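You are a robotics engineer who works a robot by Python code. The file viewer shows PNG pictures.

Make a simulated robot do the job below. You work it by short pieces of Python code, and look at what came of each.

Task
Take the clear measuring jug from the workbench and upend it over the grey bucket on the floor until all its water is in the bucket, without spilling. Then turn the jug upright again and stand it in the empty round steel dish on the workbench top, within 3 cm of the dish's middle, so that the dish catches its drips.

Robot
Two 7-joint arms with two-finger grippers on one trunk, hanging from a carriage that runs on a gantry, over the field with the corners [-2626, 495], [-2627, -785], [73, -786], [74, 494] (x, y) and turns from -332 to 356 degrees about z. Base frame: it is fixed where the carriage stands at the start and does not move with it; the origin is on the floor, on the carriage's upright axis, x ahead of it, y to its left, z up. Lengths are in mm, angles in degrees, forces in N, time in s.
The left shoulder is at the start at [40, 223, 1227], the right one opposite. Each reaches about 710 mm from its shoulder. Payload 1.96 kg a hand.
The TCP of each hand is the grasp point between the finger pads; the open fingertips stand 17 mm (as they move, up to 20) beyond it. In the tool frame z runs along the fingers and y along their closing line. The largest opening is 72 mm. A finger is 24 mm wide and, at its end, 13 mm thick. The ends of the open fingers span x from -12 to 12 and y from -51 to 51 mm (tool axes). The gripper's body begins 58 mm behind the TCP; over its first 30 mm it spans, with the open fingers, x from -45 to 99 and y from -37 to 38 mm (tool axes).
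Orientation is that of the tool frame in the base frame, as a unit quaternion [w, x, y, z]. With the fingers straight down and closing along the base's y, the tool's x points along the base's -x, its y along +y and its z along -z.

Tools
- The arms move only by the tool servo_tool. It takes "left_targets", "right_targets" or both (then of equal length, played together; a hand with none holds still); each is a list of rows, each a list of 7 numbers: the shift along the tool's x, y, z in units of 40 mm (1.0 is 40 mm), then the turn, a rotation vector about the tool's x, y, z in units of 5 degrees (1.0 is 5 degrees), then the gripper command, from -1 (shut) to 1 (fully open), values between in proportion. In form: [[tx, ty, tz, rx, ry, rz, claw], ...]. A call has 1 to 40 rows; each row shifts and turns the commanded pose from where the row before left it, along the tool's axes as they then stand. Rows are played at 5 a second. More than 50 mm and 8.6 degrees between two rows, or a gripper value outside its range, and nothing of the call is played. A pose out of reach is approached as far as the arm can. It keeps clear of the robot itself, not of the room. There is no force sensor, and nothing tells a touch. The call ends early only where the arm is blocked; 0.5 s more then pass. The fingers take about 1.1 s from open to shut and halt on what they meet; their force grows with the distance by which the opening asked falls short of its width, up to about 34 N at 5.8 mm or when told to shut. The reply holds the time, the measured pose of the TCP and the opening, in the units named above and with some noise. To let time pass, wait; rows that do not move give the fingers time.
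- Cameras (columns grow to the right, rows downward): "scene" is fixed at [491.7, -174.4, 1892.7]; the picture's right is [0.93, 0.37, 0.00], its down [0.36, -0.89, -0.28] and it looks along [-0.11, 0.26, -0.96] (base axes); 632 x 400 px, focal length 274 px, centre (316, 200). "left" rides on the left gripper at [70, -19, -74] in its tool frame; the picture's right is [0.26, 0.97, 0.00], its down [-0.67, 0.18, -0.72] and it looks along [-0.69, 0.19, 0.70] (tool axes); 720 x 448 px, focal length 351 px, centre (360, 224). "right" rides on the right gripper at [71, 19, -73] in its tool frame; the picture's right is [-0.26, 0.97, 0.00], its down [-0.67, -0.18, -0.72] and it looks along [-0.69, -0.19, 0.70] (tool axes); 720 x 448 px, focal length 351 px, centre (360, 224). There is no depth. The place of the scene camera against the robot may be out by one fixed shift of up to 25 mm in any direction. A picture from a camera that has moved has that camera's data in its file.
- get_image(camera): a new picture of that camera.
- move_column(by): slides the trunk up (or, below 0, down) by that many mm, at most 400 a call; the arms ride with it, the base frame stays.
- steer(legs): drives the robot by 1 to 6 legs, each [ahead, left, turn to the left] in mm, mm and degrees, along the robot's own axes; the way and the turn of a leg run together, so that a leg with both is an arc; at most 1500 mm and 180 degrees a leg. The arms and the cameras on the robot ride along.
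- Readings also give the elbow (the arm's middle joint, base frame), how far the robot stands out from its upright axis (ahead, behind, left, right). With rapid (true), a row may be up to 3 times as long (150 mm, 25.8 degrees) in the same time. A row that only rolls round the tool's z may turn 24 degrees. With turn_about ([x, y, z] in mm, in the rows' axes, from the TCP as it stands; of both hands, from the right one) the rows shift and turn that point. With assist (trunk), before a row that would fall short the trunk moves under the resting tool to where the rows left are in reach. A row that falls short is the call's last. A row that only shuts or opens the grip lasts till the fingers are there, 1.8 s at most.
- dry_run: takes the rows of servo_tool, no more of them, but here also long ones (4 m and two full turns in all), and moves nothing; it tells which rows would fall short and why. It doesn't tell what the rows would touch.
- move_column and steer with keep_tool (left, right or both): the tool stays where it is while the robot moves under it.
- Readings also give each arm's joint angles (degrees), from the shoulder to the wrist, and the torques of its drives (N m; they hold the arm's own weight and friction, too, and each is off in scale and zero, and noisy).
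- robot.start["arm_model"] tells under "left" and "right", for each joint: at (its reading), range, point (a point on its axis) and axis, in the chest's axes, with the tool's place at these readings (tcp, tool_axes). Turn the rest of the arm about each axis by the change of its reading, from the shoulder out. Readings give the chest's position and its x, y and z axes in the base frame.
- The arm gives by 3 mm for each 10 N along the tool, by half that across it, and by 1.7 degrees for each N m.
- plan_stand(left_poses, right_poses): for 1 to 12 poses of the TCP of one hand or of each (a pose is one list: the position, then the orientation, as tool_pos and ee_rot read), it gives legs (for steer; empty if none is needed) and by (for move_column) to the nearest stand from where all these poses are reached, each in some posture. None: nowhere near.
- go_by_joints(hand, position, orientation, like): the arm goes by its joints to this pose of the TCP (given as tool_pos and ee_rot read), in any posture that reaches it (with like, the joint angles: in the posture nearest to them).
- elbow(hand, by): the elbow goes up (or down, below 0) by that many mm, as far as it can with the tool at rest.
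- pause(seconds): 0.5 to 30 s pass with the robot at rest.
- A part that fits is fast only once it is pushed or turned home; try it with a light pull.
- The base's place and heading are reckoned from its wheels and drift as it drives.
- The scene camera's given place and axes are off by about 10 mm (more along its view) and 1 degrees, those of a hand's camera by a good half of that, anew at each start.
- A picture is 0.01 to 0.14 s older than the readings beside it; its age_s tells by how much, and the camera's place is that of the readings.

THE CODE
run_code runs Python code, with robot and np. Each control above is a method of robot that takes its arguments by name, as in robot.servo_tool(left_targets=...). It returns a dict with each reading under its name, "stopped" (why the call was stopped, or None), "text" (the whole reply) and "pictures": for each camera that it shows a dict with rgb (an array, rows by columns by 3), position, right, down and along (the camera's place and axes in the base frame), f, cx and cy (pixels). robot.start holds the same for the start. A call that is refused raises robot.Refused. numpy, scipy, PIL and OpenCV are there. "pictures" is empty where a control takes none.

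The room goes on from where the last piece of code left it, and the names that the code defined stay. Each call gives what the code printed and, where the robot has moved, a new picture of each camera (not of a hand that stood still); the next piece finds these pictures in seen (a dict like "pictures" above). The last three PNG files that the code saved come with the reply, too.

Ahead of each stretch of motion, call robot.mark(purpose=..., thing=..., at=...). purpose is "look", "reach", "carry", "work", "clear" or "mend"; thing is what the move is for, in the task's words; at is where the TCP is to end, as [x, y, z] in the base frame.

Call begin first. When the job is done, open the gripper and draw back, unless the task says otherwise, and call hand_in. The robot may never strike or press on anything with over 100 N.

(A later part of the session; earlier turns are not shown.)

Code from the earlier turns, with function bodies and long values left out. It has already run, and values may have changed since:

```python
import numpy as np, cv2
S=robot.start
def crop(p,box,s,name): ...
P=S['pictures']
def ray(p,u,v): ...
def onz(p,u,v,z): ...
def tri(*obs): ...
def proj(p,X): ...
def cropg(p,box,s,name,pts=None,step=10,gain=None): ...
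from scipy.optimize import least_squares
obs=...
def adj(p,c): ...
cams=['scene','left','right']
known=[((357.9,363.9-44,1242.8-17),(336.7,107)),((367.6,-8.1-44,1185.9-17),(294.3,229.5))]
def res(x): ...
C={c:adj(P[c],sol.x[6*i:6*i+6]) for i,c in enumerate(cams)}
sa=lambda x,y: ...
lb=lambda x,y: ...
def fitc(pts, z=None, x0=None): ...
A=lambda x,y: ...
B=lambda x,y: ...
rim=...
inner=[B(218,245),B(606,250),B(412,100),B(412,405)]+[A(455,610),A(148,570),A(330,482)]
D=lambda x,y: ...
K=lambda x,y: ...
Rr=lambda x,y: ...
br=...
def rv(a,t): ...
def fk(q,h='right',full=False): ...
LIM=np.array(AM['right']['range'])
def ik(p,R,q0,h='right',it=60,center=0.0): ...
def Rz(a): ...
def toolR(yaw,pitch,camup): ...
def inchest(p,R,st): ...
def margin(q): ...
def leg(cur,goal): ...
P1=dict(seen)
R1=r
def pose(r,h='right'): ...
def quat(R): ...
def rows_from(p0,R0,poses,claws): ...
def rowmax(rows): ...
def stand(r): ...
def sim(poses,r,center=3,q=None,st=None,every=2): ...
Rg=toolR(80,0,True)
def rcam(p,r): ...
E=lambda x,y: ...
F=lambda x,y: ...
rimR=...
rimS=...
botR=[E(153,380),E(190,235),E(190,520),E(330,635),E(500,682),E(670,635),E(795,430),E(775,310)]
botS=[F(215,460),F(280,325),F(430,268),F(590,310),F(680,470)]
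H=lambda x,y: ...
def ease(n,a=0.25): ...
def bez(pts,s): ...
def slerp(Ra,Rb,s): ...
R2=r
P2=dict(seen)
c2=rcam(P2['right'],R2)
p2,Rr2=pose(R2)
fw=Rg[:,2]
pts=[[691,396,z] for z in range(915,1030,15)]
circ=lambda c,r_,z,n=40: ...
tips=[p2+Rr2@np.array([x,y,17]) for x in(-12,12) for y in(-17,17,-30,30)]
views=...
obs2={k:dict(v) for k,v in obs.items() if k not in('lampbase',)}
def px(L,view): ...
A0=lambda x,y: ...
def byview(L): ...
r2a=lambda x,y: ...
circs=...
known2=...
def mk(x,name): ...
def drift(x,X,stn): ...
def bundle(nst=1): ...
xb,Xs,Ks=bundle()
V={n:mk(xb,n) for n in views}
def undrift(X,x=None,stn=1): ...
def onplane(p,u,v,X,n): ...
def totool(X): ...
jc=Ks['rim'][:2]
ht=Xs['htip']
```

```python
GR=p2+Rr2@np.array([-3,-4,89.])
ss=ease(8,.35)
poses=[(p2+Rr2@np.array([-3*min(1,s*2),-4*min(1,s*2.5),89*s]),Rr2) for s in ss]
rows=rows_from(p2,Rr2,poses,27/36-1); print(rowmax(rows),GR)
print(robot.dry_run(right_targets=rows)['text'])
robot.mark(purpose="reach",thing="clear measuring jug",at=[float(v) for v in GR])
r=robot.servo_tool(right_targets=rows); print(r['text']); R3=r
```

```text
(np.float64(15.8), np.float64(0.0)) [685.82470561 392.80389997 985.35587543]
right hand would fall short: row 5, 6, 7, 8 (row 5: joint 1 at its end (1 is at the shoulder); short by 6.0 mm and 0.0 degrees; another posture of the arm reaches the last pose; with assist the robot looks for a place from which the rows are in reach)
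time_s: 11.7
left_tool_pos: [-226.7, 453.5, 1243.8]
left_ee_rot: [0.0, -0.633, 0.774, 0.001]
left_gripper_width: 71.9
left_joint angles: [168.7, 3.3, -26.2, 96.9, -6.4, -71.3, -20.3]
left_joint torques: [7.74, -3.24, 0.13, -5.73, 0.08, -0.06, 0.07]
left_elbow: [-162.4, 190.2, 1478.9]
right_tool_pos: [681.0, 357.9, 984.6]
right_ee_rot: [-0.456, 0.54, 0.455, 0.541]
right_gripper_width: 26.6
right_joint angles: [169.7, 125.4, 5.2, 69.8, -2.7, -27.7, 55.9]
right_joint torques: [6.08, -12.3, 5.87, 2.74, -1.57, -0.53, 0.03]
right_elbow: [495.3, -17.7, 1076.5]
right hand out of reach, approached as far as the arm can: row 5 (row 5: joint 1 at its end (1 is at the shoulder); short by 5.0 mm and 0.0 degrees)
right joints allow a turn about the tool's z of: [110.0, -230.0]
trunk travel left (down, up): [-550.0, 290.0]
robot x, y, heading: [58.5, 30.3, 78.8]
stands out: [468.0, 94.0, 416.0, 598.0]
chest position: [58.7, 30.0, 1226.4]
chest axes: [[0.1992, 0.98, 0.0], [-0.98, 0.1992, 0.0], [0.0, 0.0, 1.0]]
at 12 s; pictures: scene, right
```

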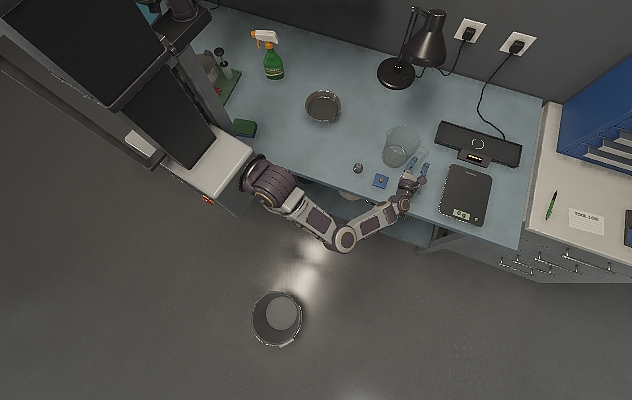

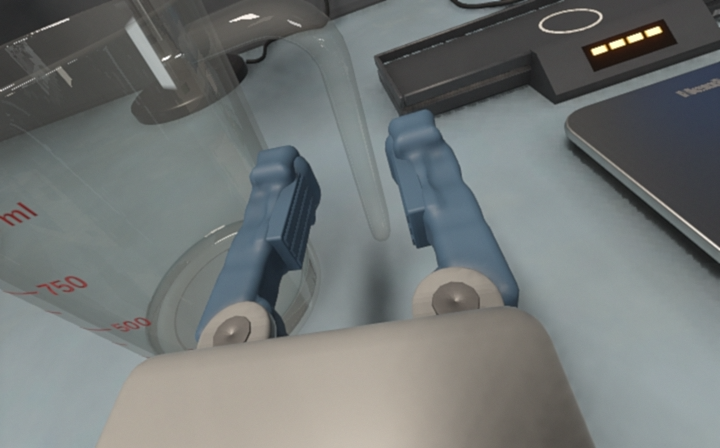

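```python
P3=dict(seen); p3,Rr3=pose(R3); q3=np.array(R3['right_joint angles']); st=stand(R3)
def selfmotion(q,st,sgn,n=40,step=6):
    p,R=fk(q); prev=None; out=[]
    for k in range(n):
        T,Rt,pts,ax=fk(q,full=True); J=np.vstack([np.cross(ax,T-pts).T/200,ax.T]); nv=np.linalg.svd(J)[2][-1]
        if prev is None: nv=nv*np.sign(nv[0])*sgn
        elif nv@prev<0: nv=-nv
        prev=nv; q=q+nv*step
        if margin(q)<0: break
        q,e=ik(p,R,q); el=Rz(st[2])@fk(q,full=True)[2][3]+[st[0],st[1],st[3]]
        out.append(q)
        if k%2==1: print(q.round(),el.round(),round(e,1))
    return out
o=selfmotion(q3,st,-1)
```

```text
[170. 122.  -1.  69. -10. -27.  62.] [ 501.  -14. 1084.] 0.0
at 12 s; pictures: none, as the robot has not moved
```

```python
LIM0=LIM.copy()
def sweep(q,st,sgn,n=50,step=7,ev=3):
    global LIM
    LIM=np.array([[-720,720.]]*7)
    p,R=fk(q); prev=None
    for k in range(n):
        T,Rt,pts,ax=fk(q,full=True); J=np.vstack([np.cross(ax,T-pts).T/200,ax.T]); nv=np.linalg.svd(J)[2][-1]
        if prev is None: nv=nv*np.sign(nv[2])*sgn
        elif nv@prev<0: nv=-nv
        prev=nv; q=q+nv*step
        q,e=ik(p,R,q); el=Rz(st[2])@fk(q,full=True)[2][3]+[st[0],st[1],st[3]]
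        if k%ev==ev-1: print(q.round(),el.round(),round(e,1))
    LIM=LIM0.copy()
print('j3 up');sweep(q3,st,1,30)
print('j3 down');sweep(q3,st,-1,45)
print('grasp')
LIM=np.array([[-720,720.]]*7); qg,e=ik(*inchest(GR,Rr2,st),q3); LIM=LIM0.copy(); print(qg.round())
sweep(qg,st,-1,24);sweep(qg,st,1,24)
```

```text
j3 up
[172. 131.  15.  69.  11. -27.  45.] [ 483.  -11. 1059.] 0.0
[175. 136.  24.  68.  25. -25.  34.] [ 471.   -0. 1044.] 0.0
[180. 141.  33.  65.  38. -21.  24.] [ 461.   16. 1032.] 0.0
[186. 146.  43.  61.  50. -15.  13.] [ 453.   36. 1025.] 0.0
[192. 149.  53.  57.  60.  -7.   3.] [ 447.   57. 1023.] 0.0
[199. 152.  63.  52.  68.   3.  -6.] [ 443.   78. 1024.] 0.0
[205. 154.  75.  48.  74.  14. -15.] [ 441.   97. 1029.] 0.0
[211. 155.  87.  44.  78.  27. -22.] [ 441.  114. 1035.] 0.0
[217. 156. 100.  42.  81.  41. -30.] [ 440.  129. 1042.] 0.0
[223. 156. 112.  41.  81.  55. -37.] [ 439.  145. 1051.] 0.0
j3 down
[170. 120.  -6.  69. -16. -27.  66.] [ 506.  -13. 1091.] 0.0
[174. 115. -20.  67. -27. -25.  75.] [ 515.   -6. 1105.] 0.0
[181. 111. -35.  65. -37. -22.  83.] [ 522.    4. 1117.] 0.0
[189. 109. -50.  63. -44. -19.  89.] [ 526.   13. 1125.] 0.0
[199. 108. -66.  61. -50. -15.  95.] [ 529.   23. 1131.] 0.0
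[209. 108. -83.  59. -55. -11. 100.] [ 531.   33. 1137.] 0.0
[219. 108. -99.  57. -60.  -7. 105.] [ 532.   43. 1141.] 0.0
[ 229.  109. -115.   54.  -65.   -2.  110.] [ 532.   54. 1145.] 0.0
[ 237.  112. -132.   51.  -69.    5.  115.] [ 532.   66. 1148.] 0.0
[ 243.  115. -148.   48.  -74.   13.  121.] [ 530.   79. 1150.] 0.0
[ 248.  119. -163.   45.  -77.   23.  128.] [ 527.   94. 1152.] 0.0
[ 251.  123. -179.   43.  -80.   34.  134.] [ 523.  108. 1153.] 0.0
[ 252.  128. -193.   41.  -81.   47.  140.] [ 517.  123. 1153.] 0.0
[ 253.  133. -207.   41.  -81.   60.  147.] [ 510.  138. 1153.] 0.0
[ 253.  139. -221.   43.  -79.   72.  155.] [ 500.  156. 1152.] 0.0
grasp
[182. 126.  -2.  63.   0. -28.  54.]
[183. 121. -14.  62. -12. -27.  64.] [ 506.   18. 1086.] 0.0
[187. 118. -28.  61. -23. -25.  74.] [ 513.   23. 1099.] 0.0
[194. 115. -43.  59. -32. -23.  82.] [ 519.   30. 1109.] 0.0
[202. 113. -58.  56. -40. -20.  90.] [ 522.   39. 1116.] 0.0
[210. 112. -74.  53. -47. -16.  97.] [ 524.   49. 1123.] 0.0
[219. 113. -90.  50. -53. -12. 103.] [ 525.   59. 1128.] 0.0
[ 227.  114. -106.   47.  -59.   -6.  110.] [ 525.   70. 1131.] 0.0
[ 234.  116. -122.   44.  -63.    0.  117.] [ 524.   81. 1134.] 0.0
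[182. 131.   9.  62.  13. -27.  43.] [ 487.   21. 1059.] 0.0
[185. 136.  19.  60.  26. -25.  31.] [ 477.   32. 1048.] 0.0
[190. 141.  29.  57.  39. -21.  20.] [ 468.   47. 1040.] 0.0
[195. 144.  39.  52.  50. -14.   9.] [ 462.   64. 1037.] 0.0
[200. 147.  49.  47.  59.  -6.  -2.] [ 458.   82. 1038.] 0.0
[205. 149.  61.  42.  65.   4. -12.] [ 455.   98. 1041.] 0.0
[211. 151.  73.  38.  70.  15. -22.] [ 453.  112. 1045.] 0.0
[215. 153.  86.  35.  72.  28. -30.] [ 450.  125. 1049.] 0.0
at 12 s; pictures: none, as the robot has not moved
```

```python
def world(q,st):
    T,Rt,pts,ax=fk(q,full=True); Q=Rz(st[2]); b=np.array([st[0],st[1],st[3]]); return Q@T+b,Q@Rt,pts@Q.T+b
for back,up in[(70,10)]:
    tgt=GR-fw*back+[0,0,up]
    qt,e=ik(*inchest(tgt,Rr2,st),[60,75,65,65,-65,-3,105]); print(qt.round(),e)
    sweep(qt,st,-1,21); print(); sweep(qt,st,1,9)
for bo,up in[(0,0),(60,30),(100,60)]:
    qs,e=ik(*inchest(p3-fw*bo+[0,0,up],Rr2,st),q3); print('start',qs.round(),round(e,1))
    for seed in([60,75,65,65,-65,-3,105],[115,65,0,60,-70,10,110]):
        qt,e=ik(*inchest(tgt,Rr2,st),seed); print(' target',qt.round(),round(e,1))
        for s in(.1,.25,.5,.75,.9):
            T,Rt,pts=world(qs+(qt-qs)*s,st); print('   ',s,T.round(),Rt[:,2].round(2),'wrist',pts[5].round())
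```

```text
[ 51.  79.  59.  66. -69.  -1. 106.] 0.0019484474761486794
[ 62.  77.  43.  64. -73.   3. 109.] [ 541.   37. 1172.] 0.0
[ 71.  73.  27.  62. -77.   9. 113.] [ 540.   51. 1174.] 0.0
[ 76.  68.  11.  58. -83.  19. 118.] [ 538.   70. 1175.] 0.0
[ 77.  62.  -3.  55. -88.  30. 123.] [ 533.   90. 1173.] 0.0
[ 77.  56. -16.  51. -92.  43. 128.] [ 527.  109. 1168.] 0.0
[ 74.  51. -29.  48. -96.  57. 133.] [ 519.  125. 1161.] 0.0
[ 71.  46. -41.  45. -99.  72. 137.] [ 510.  137. 1151.] 0.0

[ 39.  80.  76.  67. -65.  -5. 103.] [ 540.   17. 1166.] 0.0
[ 27.  80.  92.  69. -62.  -7. 100.] [ 539.    9. 1163.] 0.0
[ 14.  80. 108.  70. -59. -10.  98.] [ 537.    2. 1160.] 0.0
start [168. 125.   6.  70.  -3. -28.  56.] 0.0
 target [ 51.  79.  59.  66. -69.  -1. 106.] 0.0
    0.1 [726. 308. 986.] [ 0.29  0.96 -0.06] wrist [676. 143. 995.]
    0.25 [ 772.  257. 1011.] [ 0.41  0.91 -0.09] wrist [ 702.  100. 1027.]
    0.5 [ 793.  251. 1063.] [ 0.43  0.9  -0.06] wrist [ 718.   95. 1073.]
    0.75 [ 751.  300. 1060.] [ 0.31  0.95 -0.02] wrist [ 698.  135. 1064.]
    0.9 [ 706.  321. 1026.] [ 0.21  0.98 -0.01] wrist [ 669.  152. 1028.]
 target [ 75.  70.  17.  60. -81.  15. 116.] 0.0
    0.1 [723. 316. 977.] [ 0.29  0.95 -0.08] wrist [672. 151. 991.]
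    0.25 [769. 268. 990.] [ 0.43  0.89 -0.13] wrist [ 695.  113. 1013.]
    0.5 [ 796.  251. 1032.] [ 0.49  0.86 -0.09] wrist [ 710.  102. 1048.]
    0.75 [ 759.  291. 1041.] [ 0.38  0.93 -0.03] wrist [ 694.  131. 1046.]
    0.9 [ 712.  315. 1019.] [ 0.25  0.97 -0.01] wrist [ 668.  148. 1020.]
start [141. 124.  25.  86.  -8. -26.  63.] 0.0
 target [ 51.  79.  59.  66. -69.  -1. 106.] 0.0
    0.1 [ 702.  276. 1019.] [ 0.25  0.97 -0.05] wrist [ 660.  108. 1027.]
    0.25 [ 735.  258. 1035.] [ 0.32  0.94 -0.08] wrist [ 680.   95. 1050.]
    0.5 [ 753.  270. 1058.] [ 0.34  0.94 -0.07] wrist [ 694.  107. 1071.]
    0.75 [ 727.  306. 1045.] [ 0.26  0.96 -0.04] wrist [ 681.  139. 1052.]
    0.9 [ 697.  321. 1019.] [ 0.2   0.98 -0.01] wrist [ 662.  152. 1021.]
 target [ 75.  70.  17.  60. -81.  15. 116.] 0.0
    0.1 [ 698.  282. 1007.] [ 0.25  0.97 -0.07] wrist [ 655.  115. 1019.]
    0.25 [ 731.  265. 1006.] [ 0.35  0.93 -0.13] wrist [ 671.  104. 1028.]
    0.5 [ 756.  265. 1018.] [ 0.41  0.9  -0.12] wrist [ 684.  109. 1039.]
    0.75 [ 735.  293. 1019.] [ 0.34  0.94 -0.06] wrist [ 676.  131. 1030.]
    0.9 [ 703.  314. 1008.] [ 0.25  0.97 -0.02] wrist [ 660.  146. 1012.]
start [124. 127.  40.  96.  -8. -26.  66.] 0.0
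 target [ 51.  79.  59.  66. -69.  -1. 106.] 0.0
    0.1 [ 689.  251. 1047.] [ 0.23  0.97 -0.04] wrist [ 650.   82. 1054.]
    0.25 [ 718.  248. 1054.] [ 0.28  0.96 -0.08] wrist [ 668.   83. 1068.]
    0.5 [ 736.  269. 1059.] [ 0.31  0.95 -0.08] wrist [ 683.  105. 1074.]
    0.75 [ 718.  304. 1041.] [ 0.25  0.97 -0.05] wrist [ 675.  137. 1049.]
    0.9 [ 694.  319. 1016.] [ 0.2   0.98 -0.02] wrist [ 659.  150. 1019.]
 target [ 75.  70.  17.  60. -81.  15. 116.] 0.0
    0.1 [ 686.  257. 1032.] [ 0.24  0.97 -0.06] wrist [ 645.   89. 1042.]
    0.25 [ 714.  254. 1019.] [ 0.32  0.94 -0.13] wrist [ 658.   91. 1040.]
    0.5 [ 738.  262. 1011.] [ 0.39  0.91 -0.14] wrist [ 671.  104. 1035.]
    0.75 [ 726.  289. 1008.] [ 0.34  0.94 -0.08] wrist [ 668.  127. 1021.]
    0.9 [ 699.  311. 1002.] [ 0.25  0.97 -0.03] wrist [ 656.  143. 1007.]
at 12 s; pictures: none, as the robot has not moved
```

```python
BO=p3-fw*45+[0,0,35]
poses=[(p3+(BO-p3)*s,Rr2) for s in ease(4,.4)]
rows=rows_from(p3,Rr3,poses,27/36-1)
d=robot.dry_run(right_targets=rows); print(d['text'])
tgt=GR-fw*70+[0,0,25]
qt,e=ik(*inchest(tgt,Rr2,st),[55,77,62,65,-62,-3,104]); print(qt.round(),e)
if 'every row is in reach' in d['text']:
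    robot.mark(purpose="mend",thing="clear measuring jug",at=[float(v) for v in tgt])
    r=robot.servo_tool(right_targets=rows); print(r['stopped'],r['right_tool_pos'],r['right_joint angles'])
    r=robot.go_by_joints(hand='right',position=[float(v) for v in tgt],orientation=quat(Rr2),like=[float(v) for v in qt]); print(r['text']); R4=r
```

```text
every row is in reach
[ 54.  83.  61.  71. -65.  -3. 103.] 2.8971411252323514e-05
None [672.6, 315.6, 1020.0] [145.8, 121.9, 21.5, 85.0, -8.1, -23.8, 63.3]
time_s: 15.9
left_tool_pos: [-226.6, 453.5, 1243.7]
left_ee_rot: [0.0, -0.633, 0.774, 0.001]
left_gripper_width: 71.9
left_joint angles: [168.7, 3.4, -26.1, 96.9, -6.0, -71.4, -20.5]
left_joint torques: [7.76, -3.36, 0.19, -5.67, 0.06, -0.08, 0.08]
left_elbow: [-164.3, 190.1, 1476.3]
right_tool_pos: [672.9, 323.3, 1011.3]
right_ee_rot: [-0.457, 0.538, 0.456, 0.542]
right_gripper_width: 26.6
right_joint angles: [58.4, 81.8, 56.0, 70.4, -65.6, -3.0, 103.4]
right_joint torques: [5.57, 7.37, 4.48, -2.39, -1.96, 0.15, -0.05]
right_elbow: [540.8, 16.8, 1183.8]
trunk travel left (down, up): [-550.0, 290.0]
robot x, y, heading: [58.5, 30.3, 78.8]
stands out: [432.0, 94.0, 416.0, 593.0]
chest position: [58.7, 29.9, 1225.8]
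chest axes: [[0.1992, 0.98, 0.0], [-0.98, 0.1992, 0.0], [0.0, 0.0, 1.0]]
at 16 s; pictures: scene, right
```

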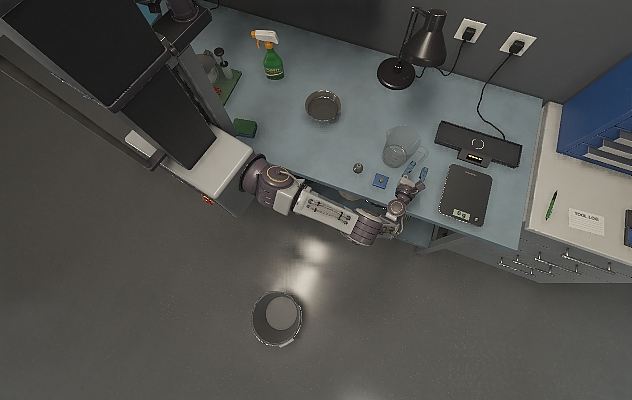

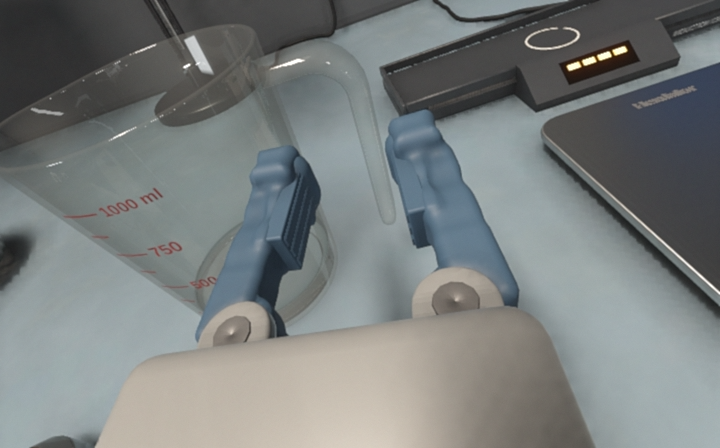

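```python
P4=dict(seen); p4,Rr4=pose(R4)
views['r3']=(P3['right'],pose(R3),'right',1); views['r4']=(P4['right'],pose(R4),'right',1)
V={n:mk(xb,n) for n in views}
for n in('r3','r4'):
    print(n,{k:proj(V[n],Xs[k]).round(1).tolist() for k in('ring','pins','logo','docknear','rampA','rampB','htip')})
ks=('ring','pins','logo','docknear','rampA','rampB','htip')
cropg(V['r3'],(230,0,720,290),3,'a.png',pts=proj(V['r3'],[Xs[k] for k in ks]),step=20)
cropg(V['r4'],(230,0,720,290),3,'b.png',pts=proj(V['r4'],[Xs[k] for k in ks]),step=20)
cropg(V['r4'],(0,0,360,340),3,'c.png',pts=proj(V['r4'],circ(Ks['rim'],Ks['rim'][2],Ks['rim'][3])+circ(Ks['inner'],Ks['inner'][2],Ks['inner'][3])),step=20)
```

```text
r3 {'ring': [570.2, 22.0], 'pins': [626.3, 42.7], 'logo': [715.2, 85.2], 'docknear': [373.9, 57.2], 'rampA': [555.2, 97.9], 'rampB': [724.5, 39.6], 'htip': [381.4, 233.2]}
r4 {'ring': [549.6, 37.1], 'pins': [594.0, 57.5], 'logo': [660.1, 95.9], 'docknear': [377.3, 66.3], 'rampA': [533.3, 104.5], 'rampB': [676.3, 55.5], 'htip': [385.8, 215.2]}
at 16 s; pictures: a.png, b.png, c.png
```

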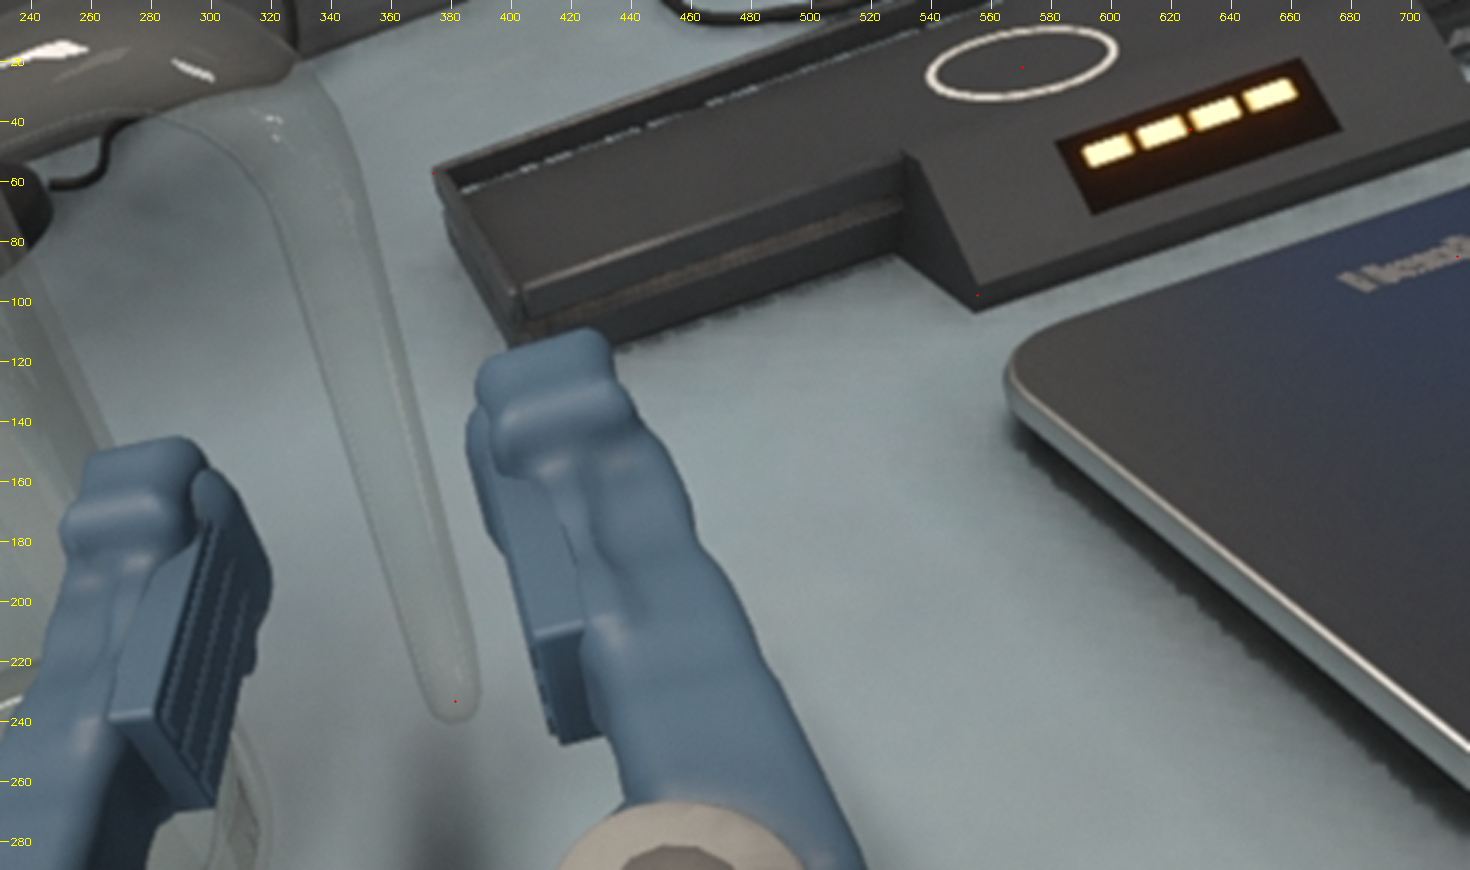

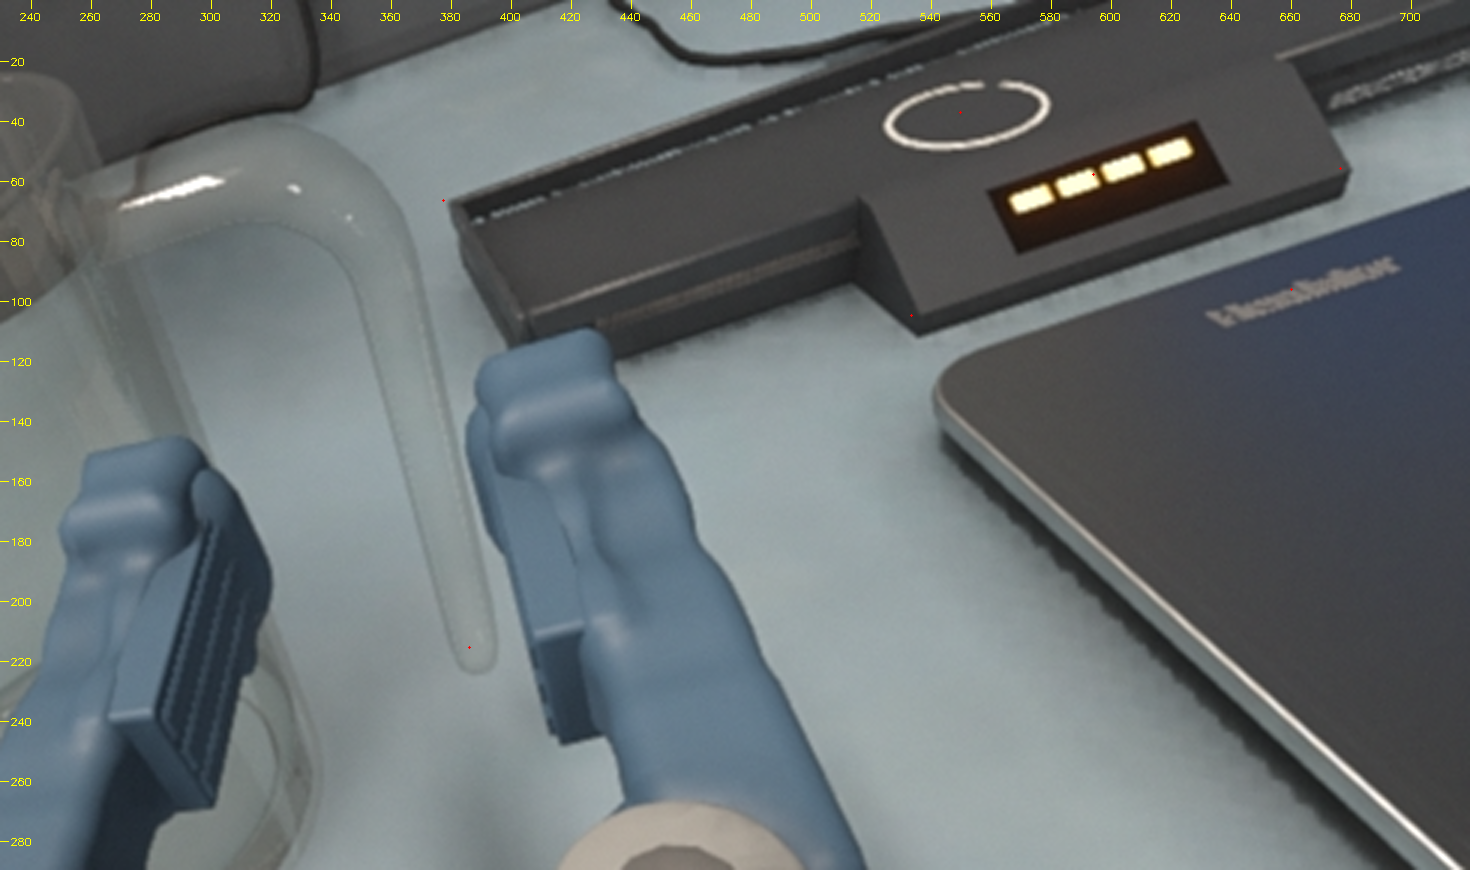

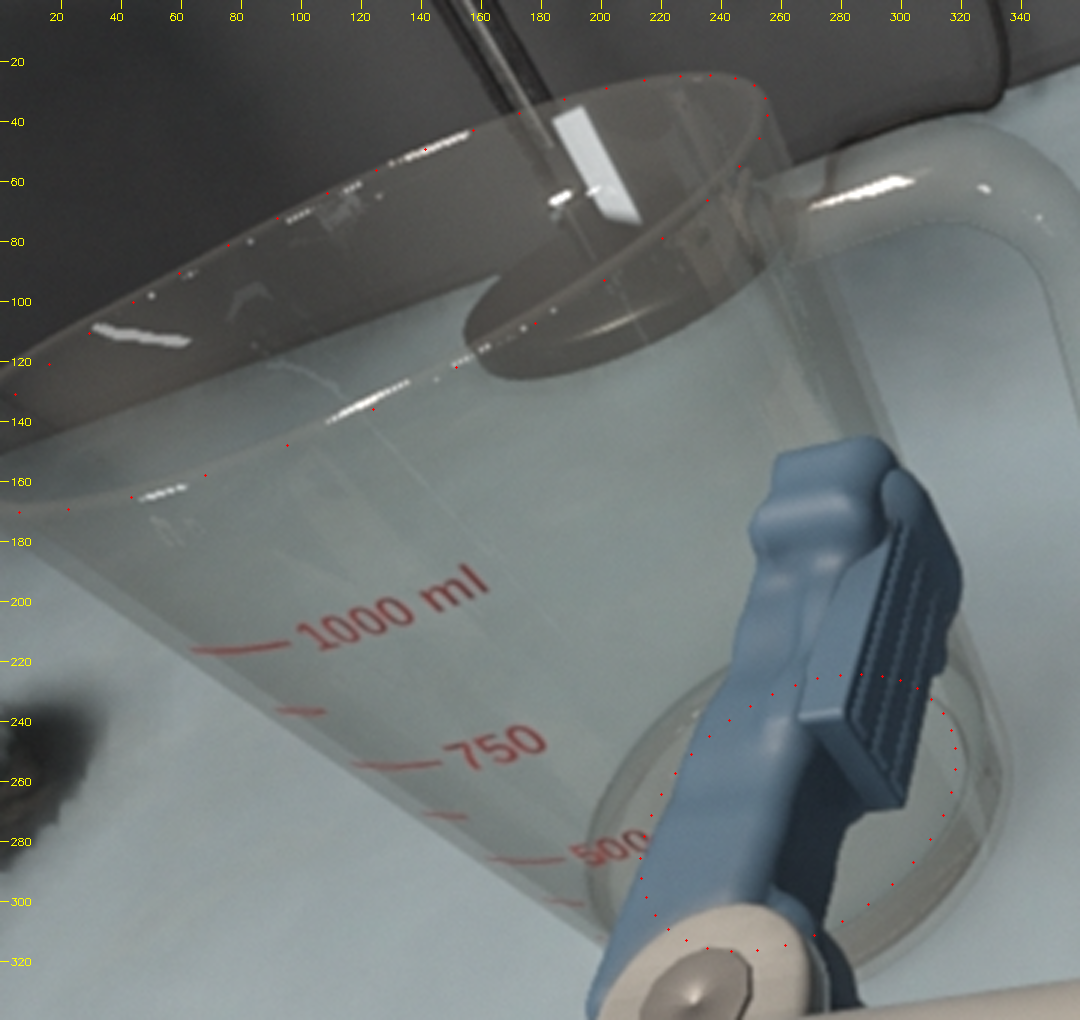

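```python
for n,(pp,RR),L in(('r3',(p3,Rr3),[(300,290),(385,270),(348,460),(425,440),(395,610),(462,590)]),('r4',(p4,Rr4),[(368,340),(428,320),(405,480),(458,460),(435,600),(482,580)])):
    for x,y in L: print(n,(RR.T@(undrift(onplane(V[n],230+x/3-.5,y/3-.5,ht,fw))-pp)).round(1))
print('GR in r4 tool',(Rr4.T@(GR-p4)).round(1))
```

```text
r3 [20.6 -2.8 32.2]
r3 [20.4  7.3 32.1]
r3 [-3.  -4.1 32.2]
r3 [-2.7  6.3 32.1]
r3 [-30.3  -5.1  32.1]
r3 [-29.    5.4  32.1]
r4 [-8.7  0.3 67.6]
r4 [-7.9 10.1 67.5]
r4 [-36.   -0.8  67.4]
r4 [-34.4   9.   67.4]
r4 [-64.9  -2.3  67.3]
r4 [-62.3   7.6  67.2]
GR in r4 tool [-26.3   1.1  70.5]
at 16 s; pictures: none, as the robot has not moved
```

```python
ss=ease(7,.35)
poses=[(p4+Rr4@np.array([-26*np.sin(min(1,s/0.55)*np.pi/2),1.0*s,70.5*s]),Rr4) for s in ss]
rows=rows_from(p4,Rr4,poses,27/36-1); print(rowmax(rows))
d=robot.dry_run(right_targets=rows); print(d['text'])
if 'every row is in reach' in d['text']:
    robot.mark(purpose="reach",thing="clear measuring jug",at=[float(v) for v in poses[-1][0]])
    r=robot.servo_tool(right_targets=rows); print(r['text']); R5=r
```

```text
(np.float64(17.0), np.float64(0.0))
every row is in reach
time_s: 17.8
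left_tool_pos: [-226.7, 453.5, 1243.8]
left_ee_rot: [0.0, -0.633, 0.774, 0.001]
left_gripper_width: 71.9
left_joint angles: [168.7, 3.4, -26.1, 96.9, -6.0, -71.4, -20.5]
left_joint torques: [7.71, -3.16, 0.2, -5.86, 0.08, -0.05, 0.08]
left_elbow: [-164.3, 190.1, 1476.3]
right_tool_pos: [687.1, 391.5, 984.2]
right_ee_rot: [-0.457, 0.538, 0.457, 0.541]
right_gripper_width: 26.6
right_joint angles: [52.3, 63.2, 60.6, 42.2, -62.6, -1.3, 116.9]
right_joint torques: [8.41, 7.29, 3.51, -3.12, -1.67, 0.51, 0.0]
right_elbow: [518.2, 80.6, 1129.2]
right joints allow a turn about the tool's z of: [90.0, -360.0]
trunk travel left (down, up): [-550.0, 290.0]
robot x, y, heading: [58.5, 30.3, 78.8]
stands out: [503.0, 94.0, 416.0, 599.0]
chest position: [58.6, 29.9, 1225.9]
chest axes: [[0.1992, 0.98, 0.0], [-0.98, 0.1992, 0.0], [0.0, 0.0, 1.0]]
at 18 s; pictures: scene, right
```

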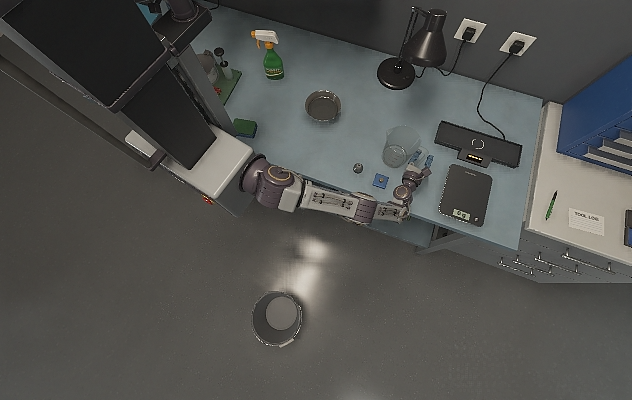

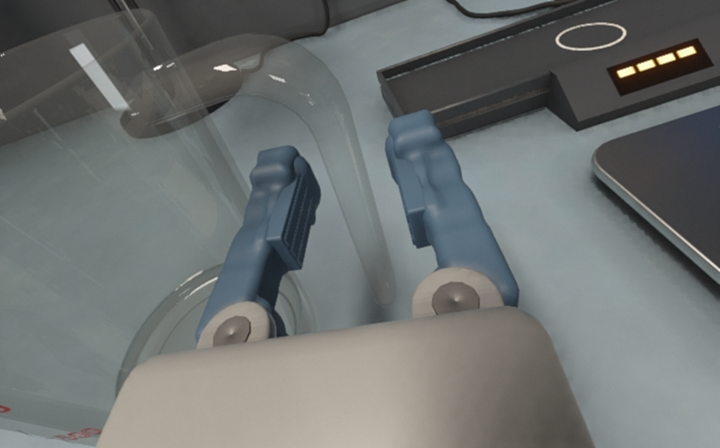

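```python
robot.mark(purpose="reach",thing="clear measuring jug",at=R5['right_tool_pos'])
r=robot.servo_tool(right_targets=[[0,0,0,0,0,0,-1]]); print(r['right_gripper_width'],r['right_tool_pos'],r['right_ee_rot'],r['right_joint torques']); R6=r
p6,Rr6=pose(R6); st=stand(R6)
for dv in([0,0,60],[-25,4,60]):
    print(dv); q=sim([(p6+np.array(dv)*s,Rr6) for s in ease(6,.35)],R6,center=0,every=5)
```

```text
1.8 [687.2, 391.5, 984.3] [-0.457, 0.539, 0.456, 0.541] [8.29, 7.97, 3.59, -3.06, -1.74, 0.37, -0.12]
[0, 0, 60]
0 [687. 392. 989.] [ 54.  65.  60.  46. -62.  -1. 116.] 0.0 elbow [ 526.   77. 1138.]
5 [ 687.  392. 1044.] [ 72.  78.  56.  66. -52.  -5. 105.] 0.0 elbow [ 543.   45. 1187.]
[-25, 4, 60]
0 [685. 392. 989.] [ 55.  66.  59.  47. -62.  -1. 115.] 0.0 elbow [ 527.   77. 1140.]
5 [ 662.  396. 1044.] [ 75.  80.  55.  75. -50.  -2.  99.] 0.0 elbow [ 545.   37. 1193.]
at 19 s; pictures: scene, right
```

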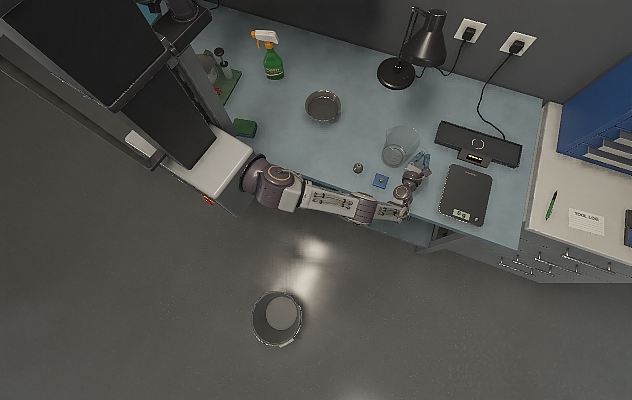

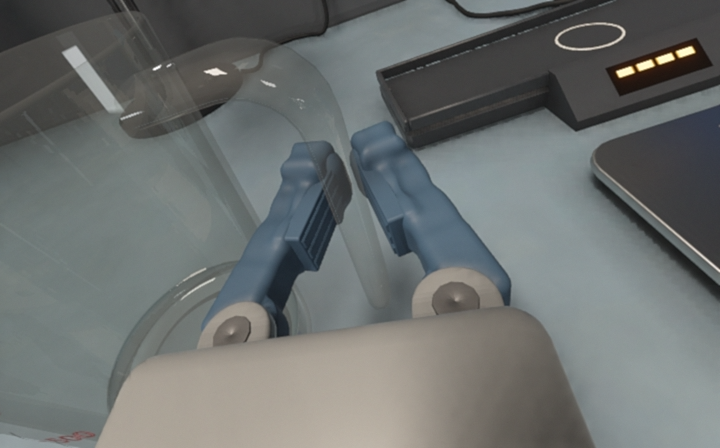

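```python
P6=dict(seen)
cropg(P6['right'],(250,20,470,330),4,'a.png',step=20,gain=(30,190))
cropg(R5['pictures']['right'] if 'right' in R5['pictures'] else P6['right'],(250,20,470,330),4,'b.png',step=20,gain=(30,190))
cropg(P6['scene'],(375,118,445,195),14,'c.png',step=5,gain=(40,180))
print(R5['pictures'].keys(),R6['text'])
```

```text
dict_keys([]) time_s: 18.5
left_tool_pos: [-226.6, 453.5, 1243.8]
left_ee_rot: [0.0, -0.633, 0.774, 0.001]
left_gripper_width: 71.9
left_joint angles: [168.7, 3.4, -26.1, 96.9, -6.0, -71.4, -20.5]
left_joint torques: [7.59, -3.71, 0.08, -5.71, 0.08, -0.05, 0.07]
left_elbow: [-164.3, 190.1, 1476.3]
right_tool_pos: [687.2, 391.5, 984.3]
right_ee_rot: [-0.457, 0.539, 0.456, 0.541]
right_gripper_width: 1.8
right_joint angles: [52.3, 63.2, 60.6, 42.2, -62.6, -1.2, 117.0]
right_joint torques: [8.29, 7.97, 3.59, -3.06, -1.74, 0.37, -0.12]
right_elbow: [518.2, 80.6, 1129.2]
right joints allow a turn about the tool's z of: [90.0, -360.0]
trunk travel left (down, up): [-550.0, 290.0]
robot x, y, heading: [58.6, 30.3, 78.8]
stands out: [501.0, 94.0, 416.0, 599.0]
chest position: [58.7, 29.9, 1225.8]
chest axes: [[0.1992, 0.98, 0.0], [-0.98, 0.1992, 0.0], [0.0, 0.0, 1.0]]
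at 19 s; pictures: a.png, b.png, c.png
```

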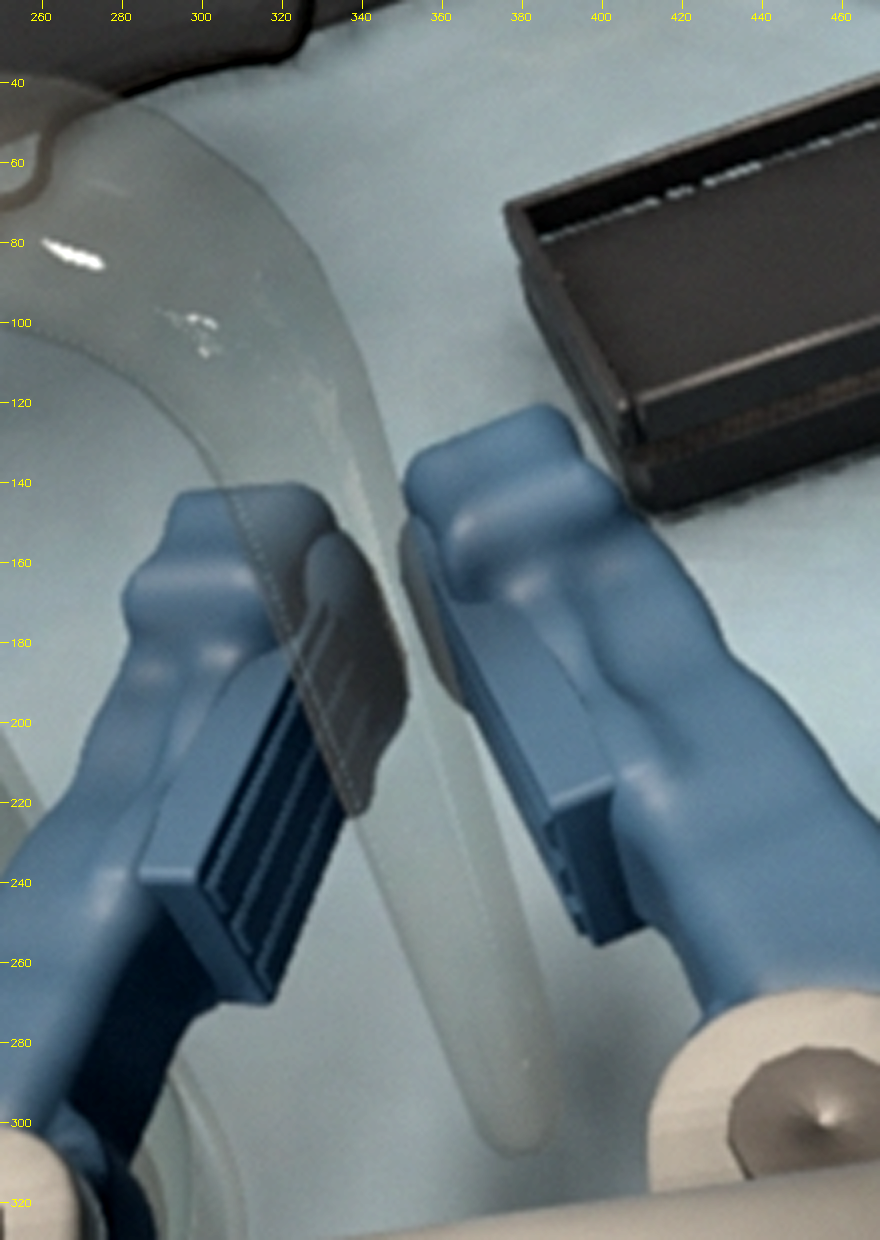

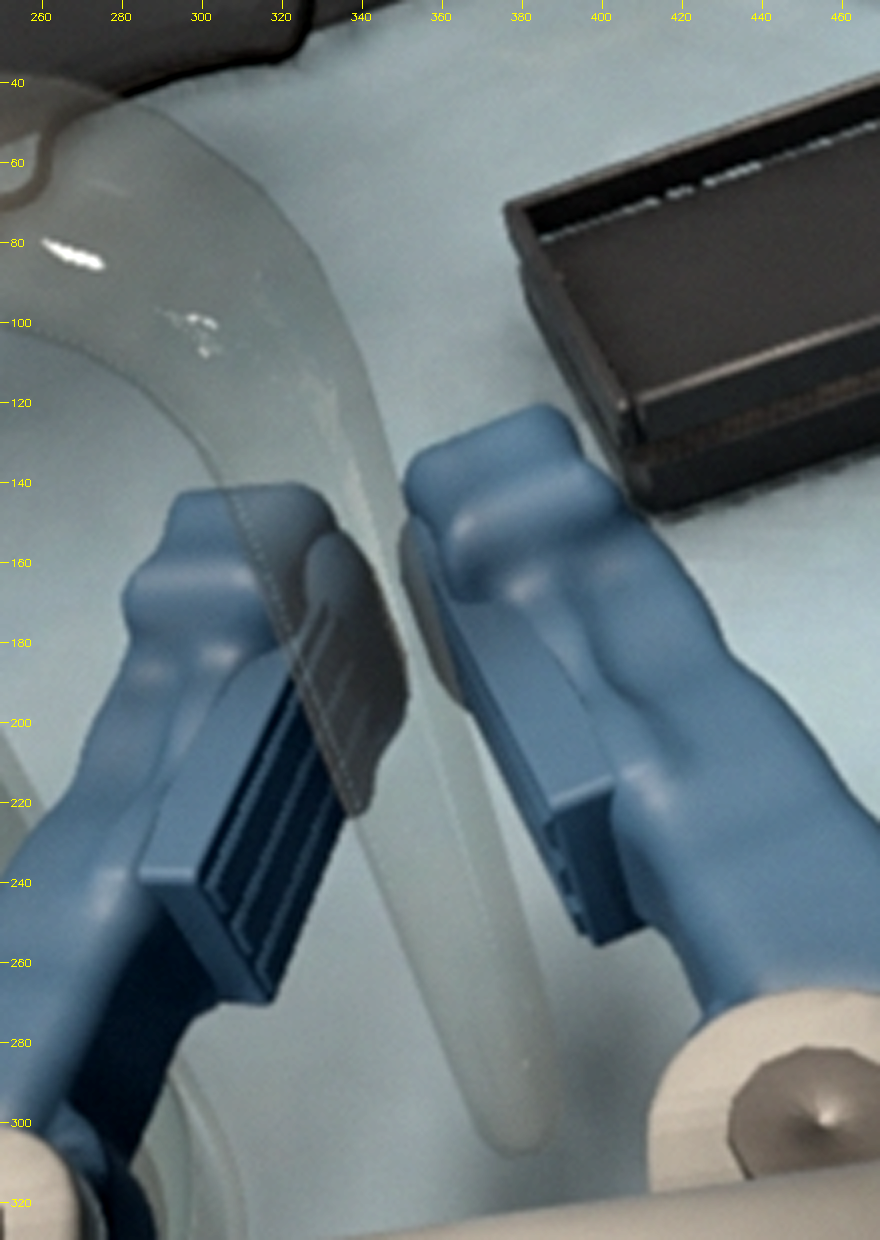

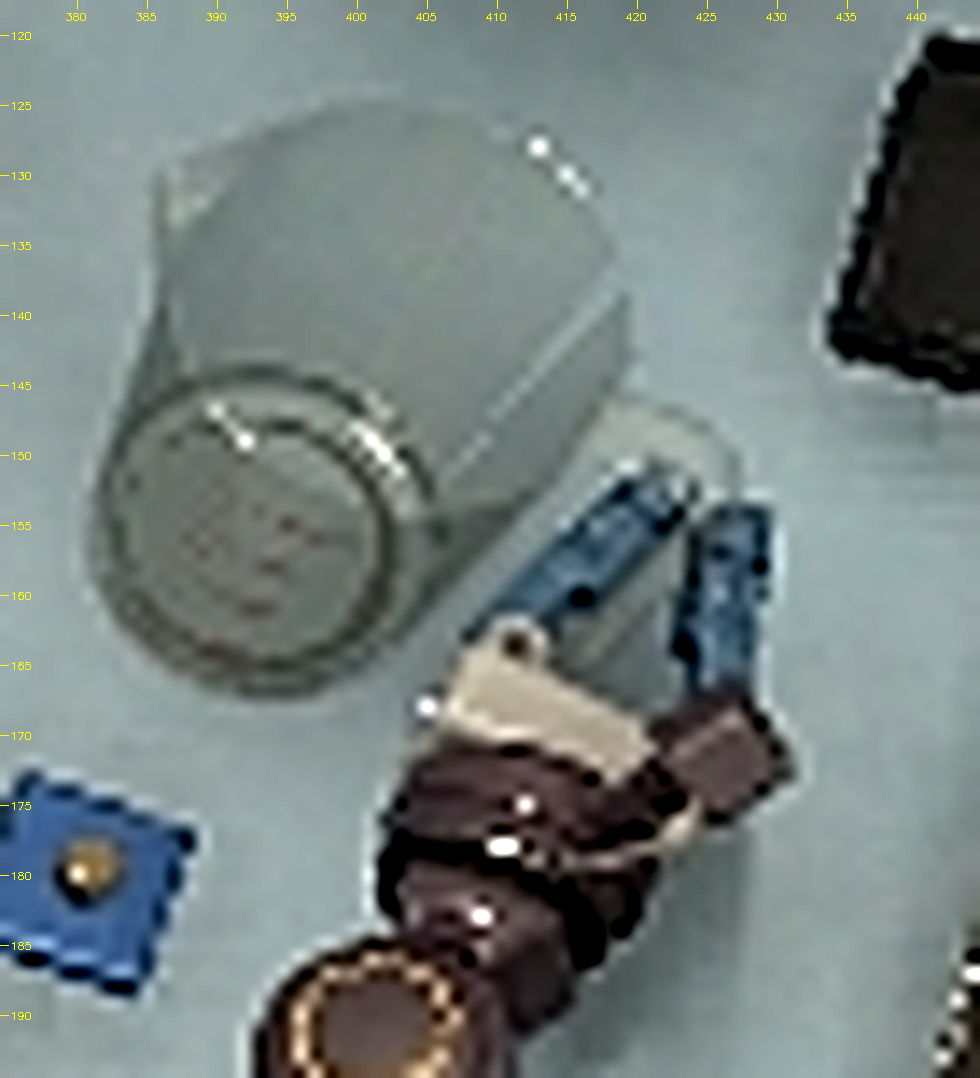

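```python
r=robot.pause(seconds=1.5); print(r['right_gripper_width'],r['right_tool_pos']); R7=r
im=robot.get_image(camera='right'); P7=im['pictures']['right']
a=cv2.cvtColor(np.asarray(P6['right']['rgb']),cv2.COLOR_RGB2GRAY).astype(np.float32); b=cv2.cvtColor(np.asarray(P7['rgb']),cv2.COLOR_RGB2GRAY).astype(np.float32)
def shift(a,b,box):
    x0,y0,x1,y1=box; W=np.eye(2,3,dtype=np.float32)
    cc,W=cv2.findTransformECC(a[y0:y1,x0:x1],b[y0:y1,x0:x1],W,cv2.MOTION_TRANSLATION,(3,100,1e-5),None,3); return W[:,2].round(2),round(cc,3)
for n,box in(('tip',(355,275,400,315)),('hl',(200,55,290,95)),('bottom',(100,270,190,370)),('dock',(540,10,700,90))): print(n,shift(a,b,box))
views['r6']=(P6['right'],pose(R6),'right',1); V['r6']=mk(xb,'r6')
print('tip in tool',(Rr6.T@(undrift(onz(V['r6'],377.5,300,Xs['htip'][2]))-p6)).round(1), 'before',(Rr6.T@(undrift(Xs['htip'])-p6)).round(1))
```

```text
1.5 [687.1, 391.6, 984.5]
tip (array([2.87, 2.73], dtype=float32), 0.989)
hl (array([-0.75,  1.7 ], dtype=float32), 0.981)
bottom (array([5.42, 1.38], dtype=float32), 0.716)
dock (array([ 2.44, -2.82], dtype=float32), 0.983)
tip in tool [-51.9  -4.1  -4.1] before [-51.9  -1.2  -2.2]
at 20 s; pictures: scene, right
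```

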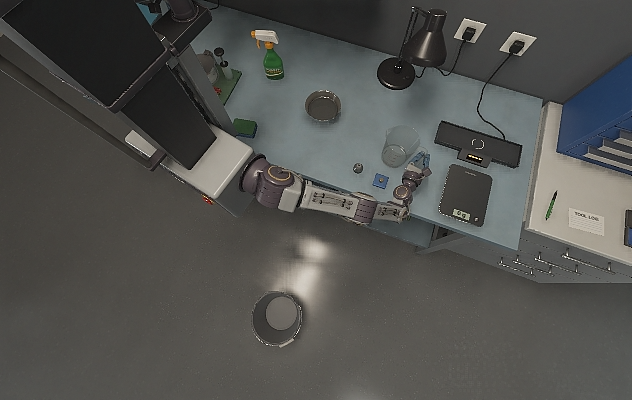

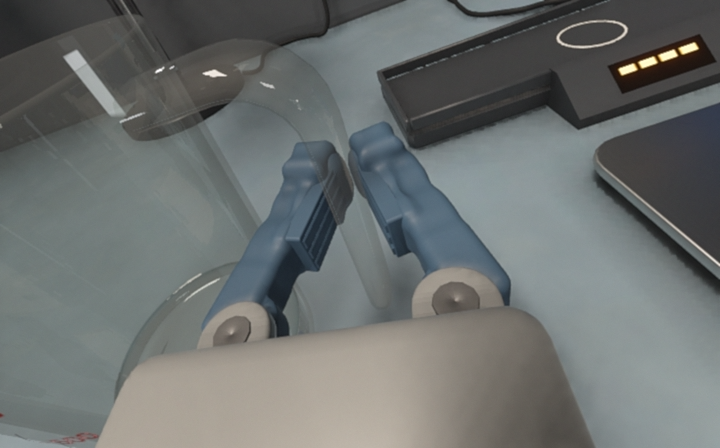

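```python
c=22/36-1
rows=[[0,0,0,0,0,0,c],[0,0,-7/40,0,0,0,c],[0,0,-9/40,0,0,0,c]]
robot.mark(purpose="mend",thing="clear measuring jug",at=[float(v) for v in p6-Rr6[:,2]*16])
r=robot.servo_tool(right_targets=rows); R8=r; print(r['right_gripper_width'],r['right_tool_pos'],r['right_ee_rot'],r['right_joint angles'])
P8=robot.get_image(camera='right')['pictures']['right']
cropg(P8,(250,20,470,330),4,'a.png',step=20,gain=(30,190))
```

```text
22.1 [682.5, 378.3, 984.9] [-0.458, 0.538, 0.453, 0.543] [52.2, 66.0, 59.3, 46.9, -64.8, -0.1, 115.1]
at 22 s; pictures: scene, right, a.png
```

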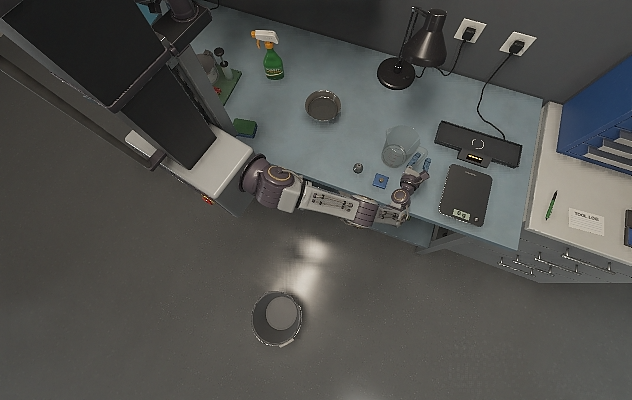

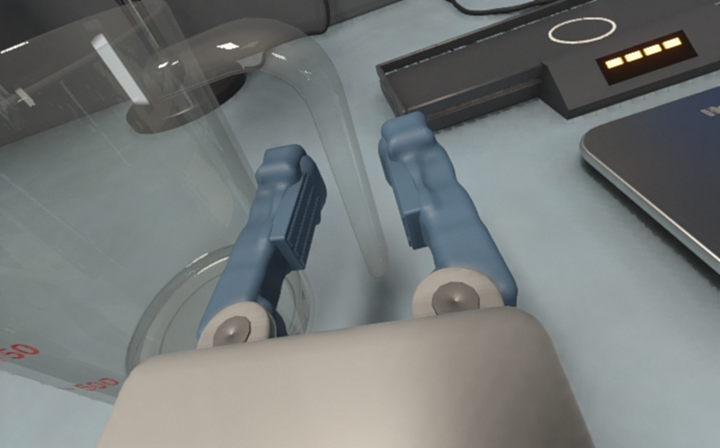

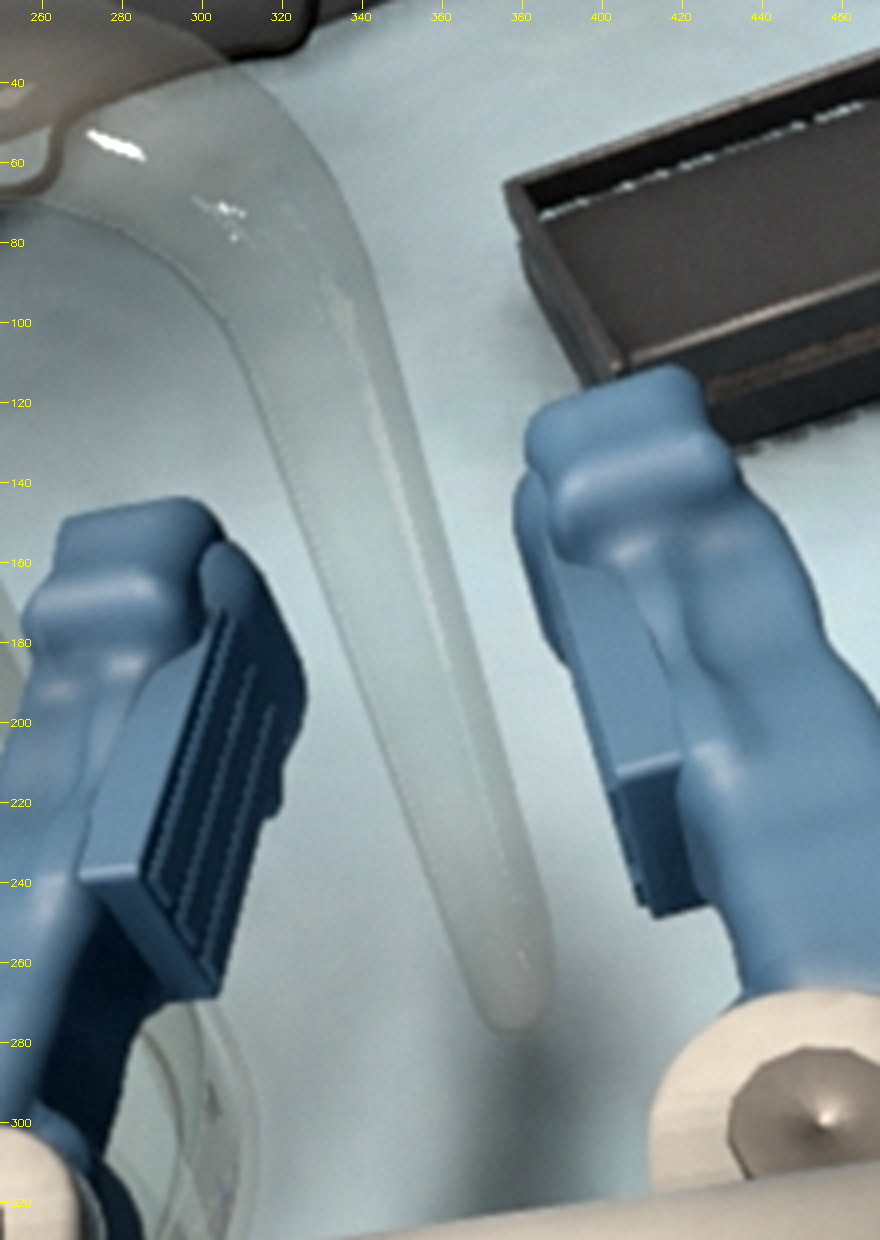

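```python
p8,Rr8=pose(R8); views['r8']=(P8,pose(R8),'right',1); V['r8']=mk(xb,'r8')
print('tip in tool',(Rr8.T@(undrift(onz(V['r8'],378,269.5,Xs['htip'][2]))-p8)).round(1))
def toolray(u,v,cam=None):
    o,d=ray(cam or V['r8'],u,v); return Rr8.T@(undrift(o)-p8),Rr8.T@d
for nm,uv in(('L tip top',(304,155)),('L tip bottom',(325.5,192)),('R tip top',(381,139)),('R tip bottom',(389,182)),('L rear top',(283.5,237)),('L rear bottom',(303,267)),('R rear top',(404,212)),('R rear bot',(413,247))):
    o,d=toolray(*uv); print(nm,[ (o+d*(x-o[0])/d[0]).round(1).tolist() for x in((12,8) if 'top' in nm else(-12,-8))])
print(o)
```

```text
tip in tool [-52.6  -0.3   8.7]
L tip top [[12.0, -10.0, 10.7], [8.0, -12.3, 17.0]]
L tip bottom [[-12.0, -11.6, 19.4], [-8.0, -9.9, 14.5]]
R tip top [[12.0, 15.5, 9.6], [8.0, 14.9, 15.8]]
R tip bottom [[-12.0, 13.6, 17.5], [-8.0, 14.1, 12.6]]
L rear top [[12.0, -11.7, -24.4], [8.0, -14.1, -20.5]]
L rear bottom [[-12.0, -17.0, -15.7], [-8.0, -15.0, -19.0]]
R rear top [[12.0, 19.6, -23.8], [8.0, 19.3, -19.7]]
R rear bot [[-12.0, 19.0, -15.3], [-8.0, 19.3, -18.6]]
[ 72.23277951  24.48609487 -84.34334936]
at 22 s; pictures: none, as the robot has not moved
```

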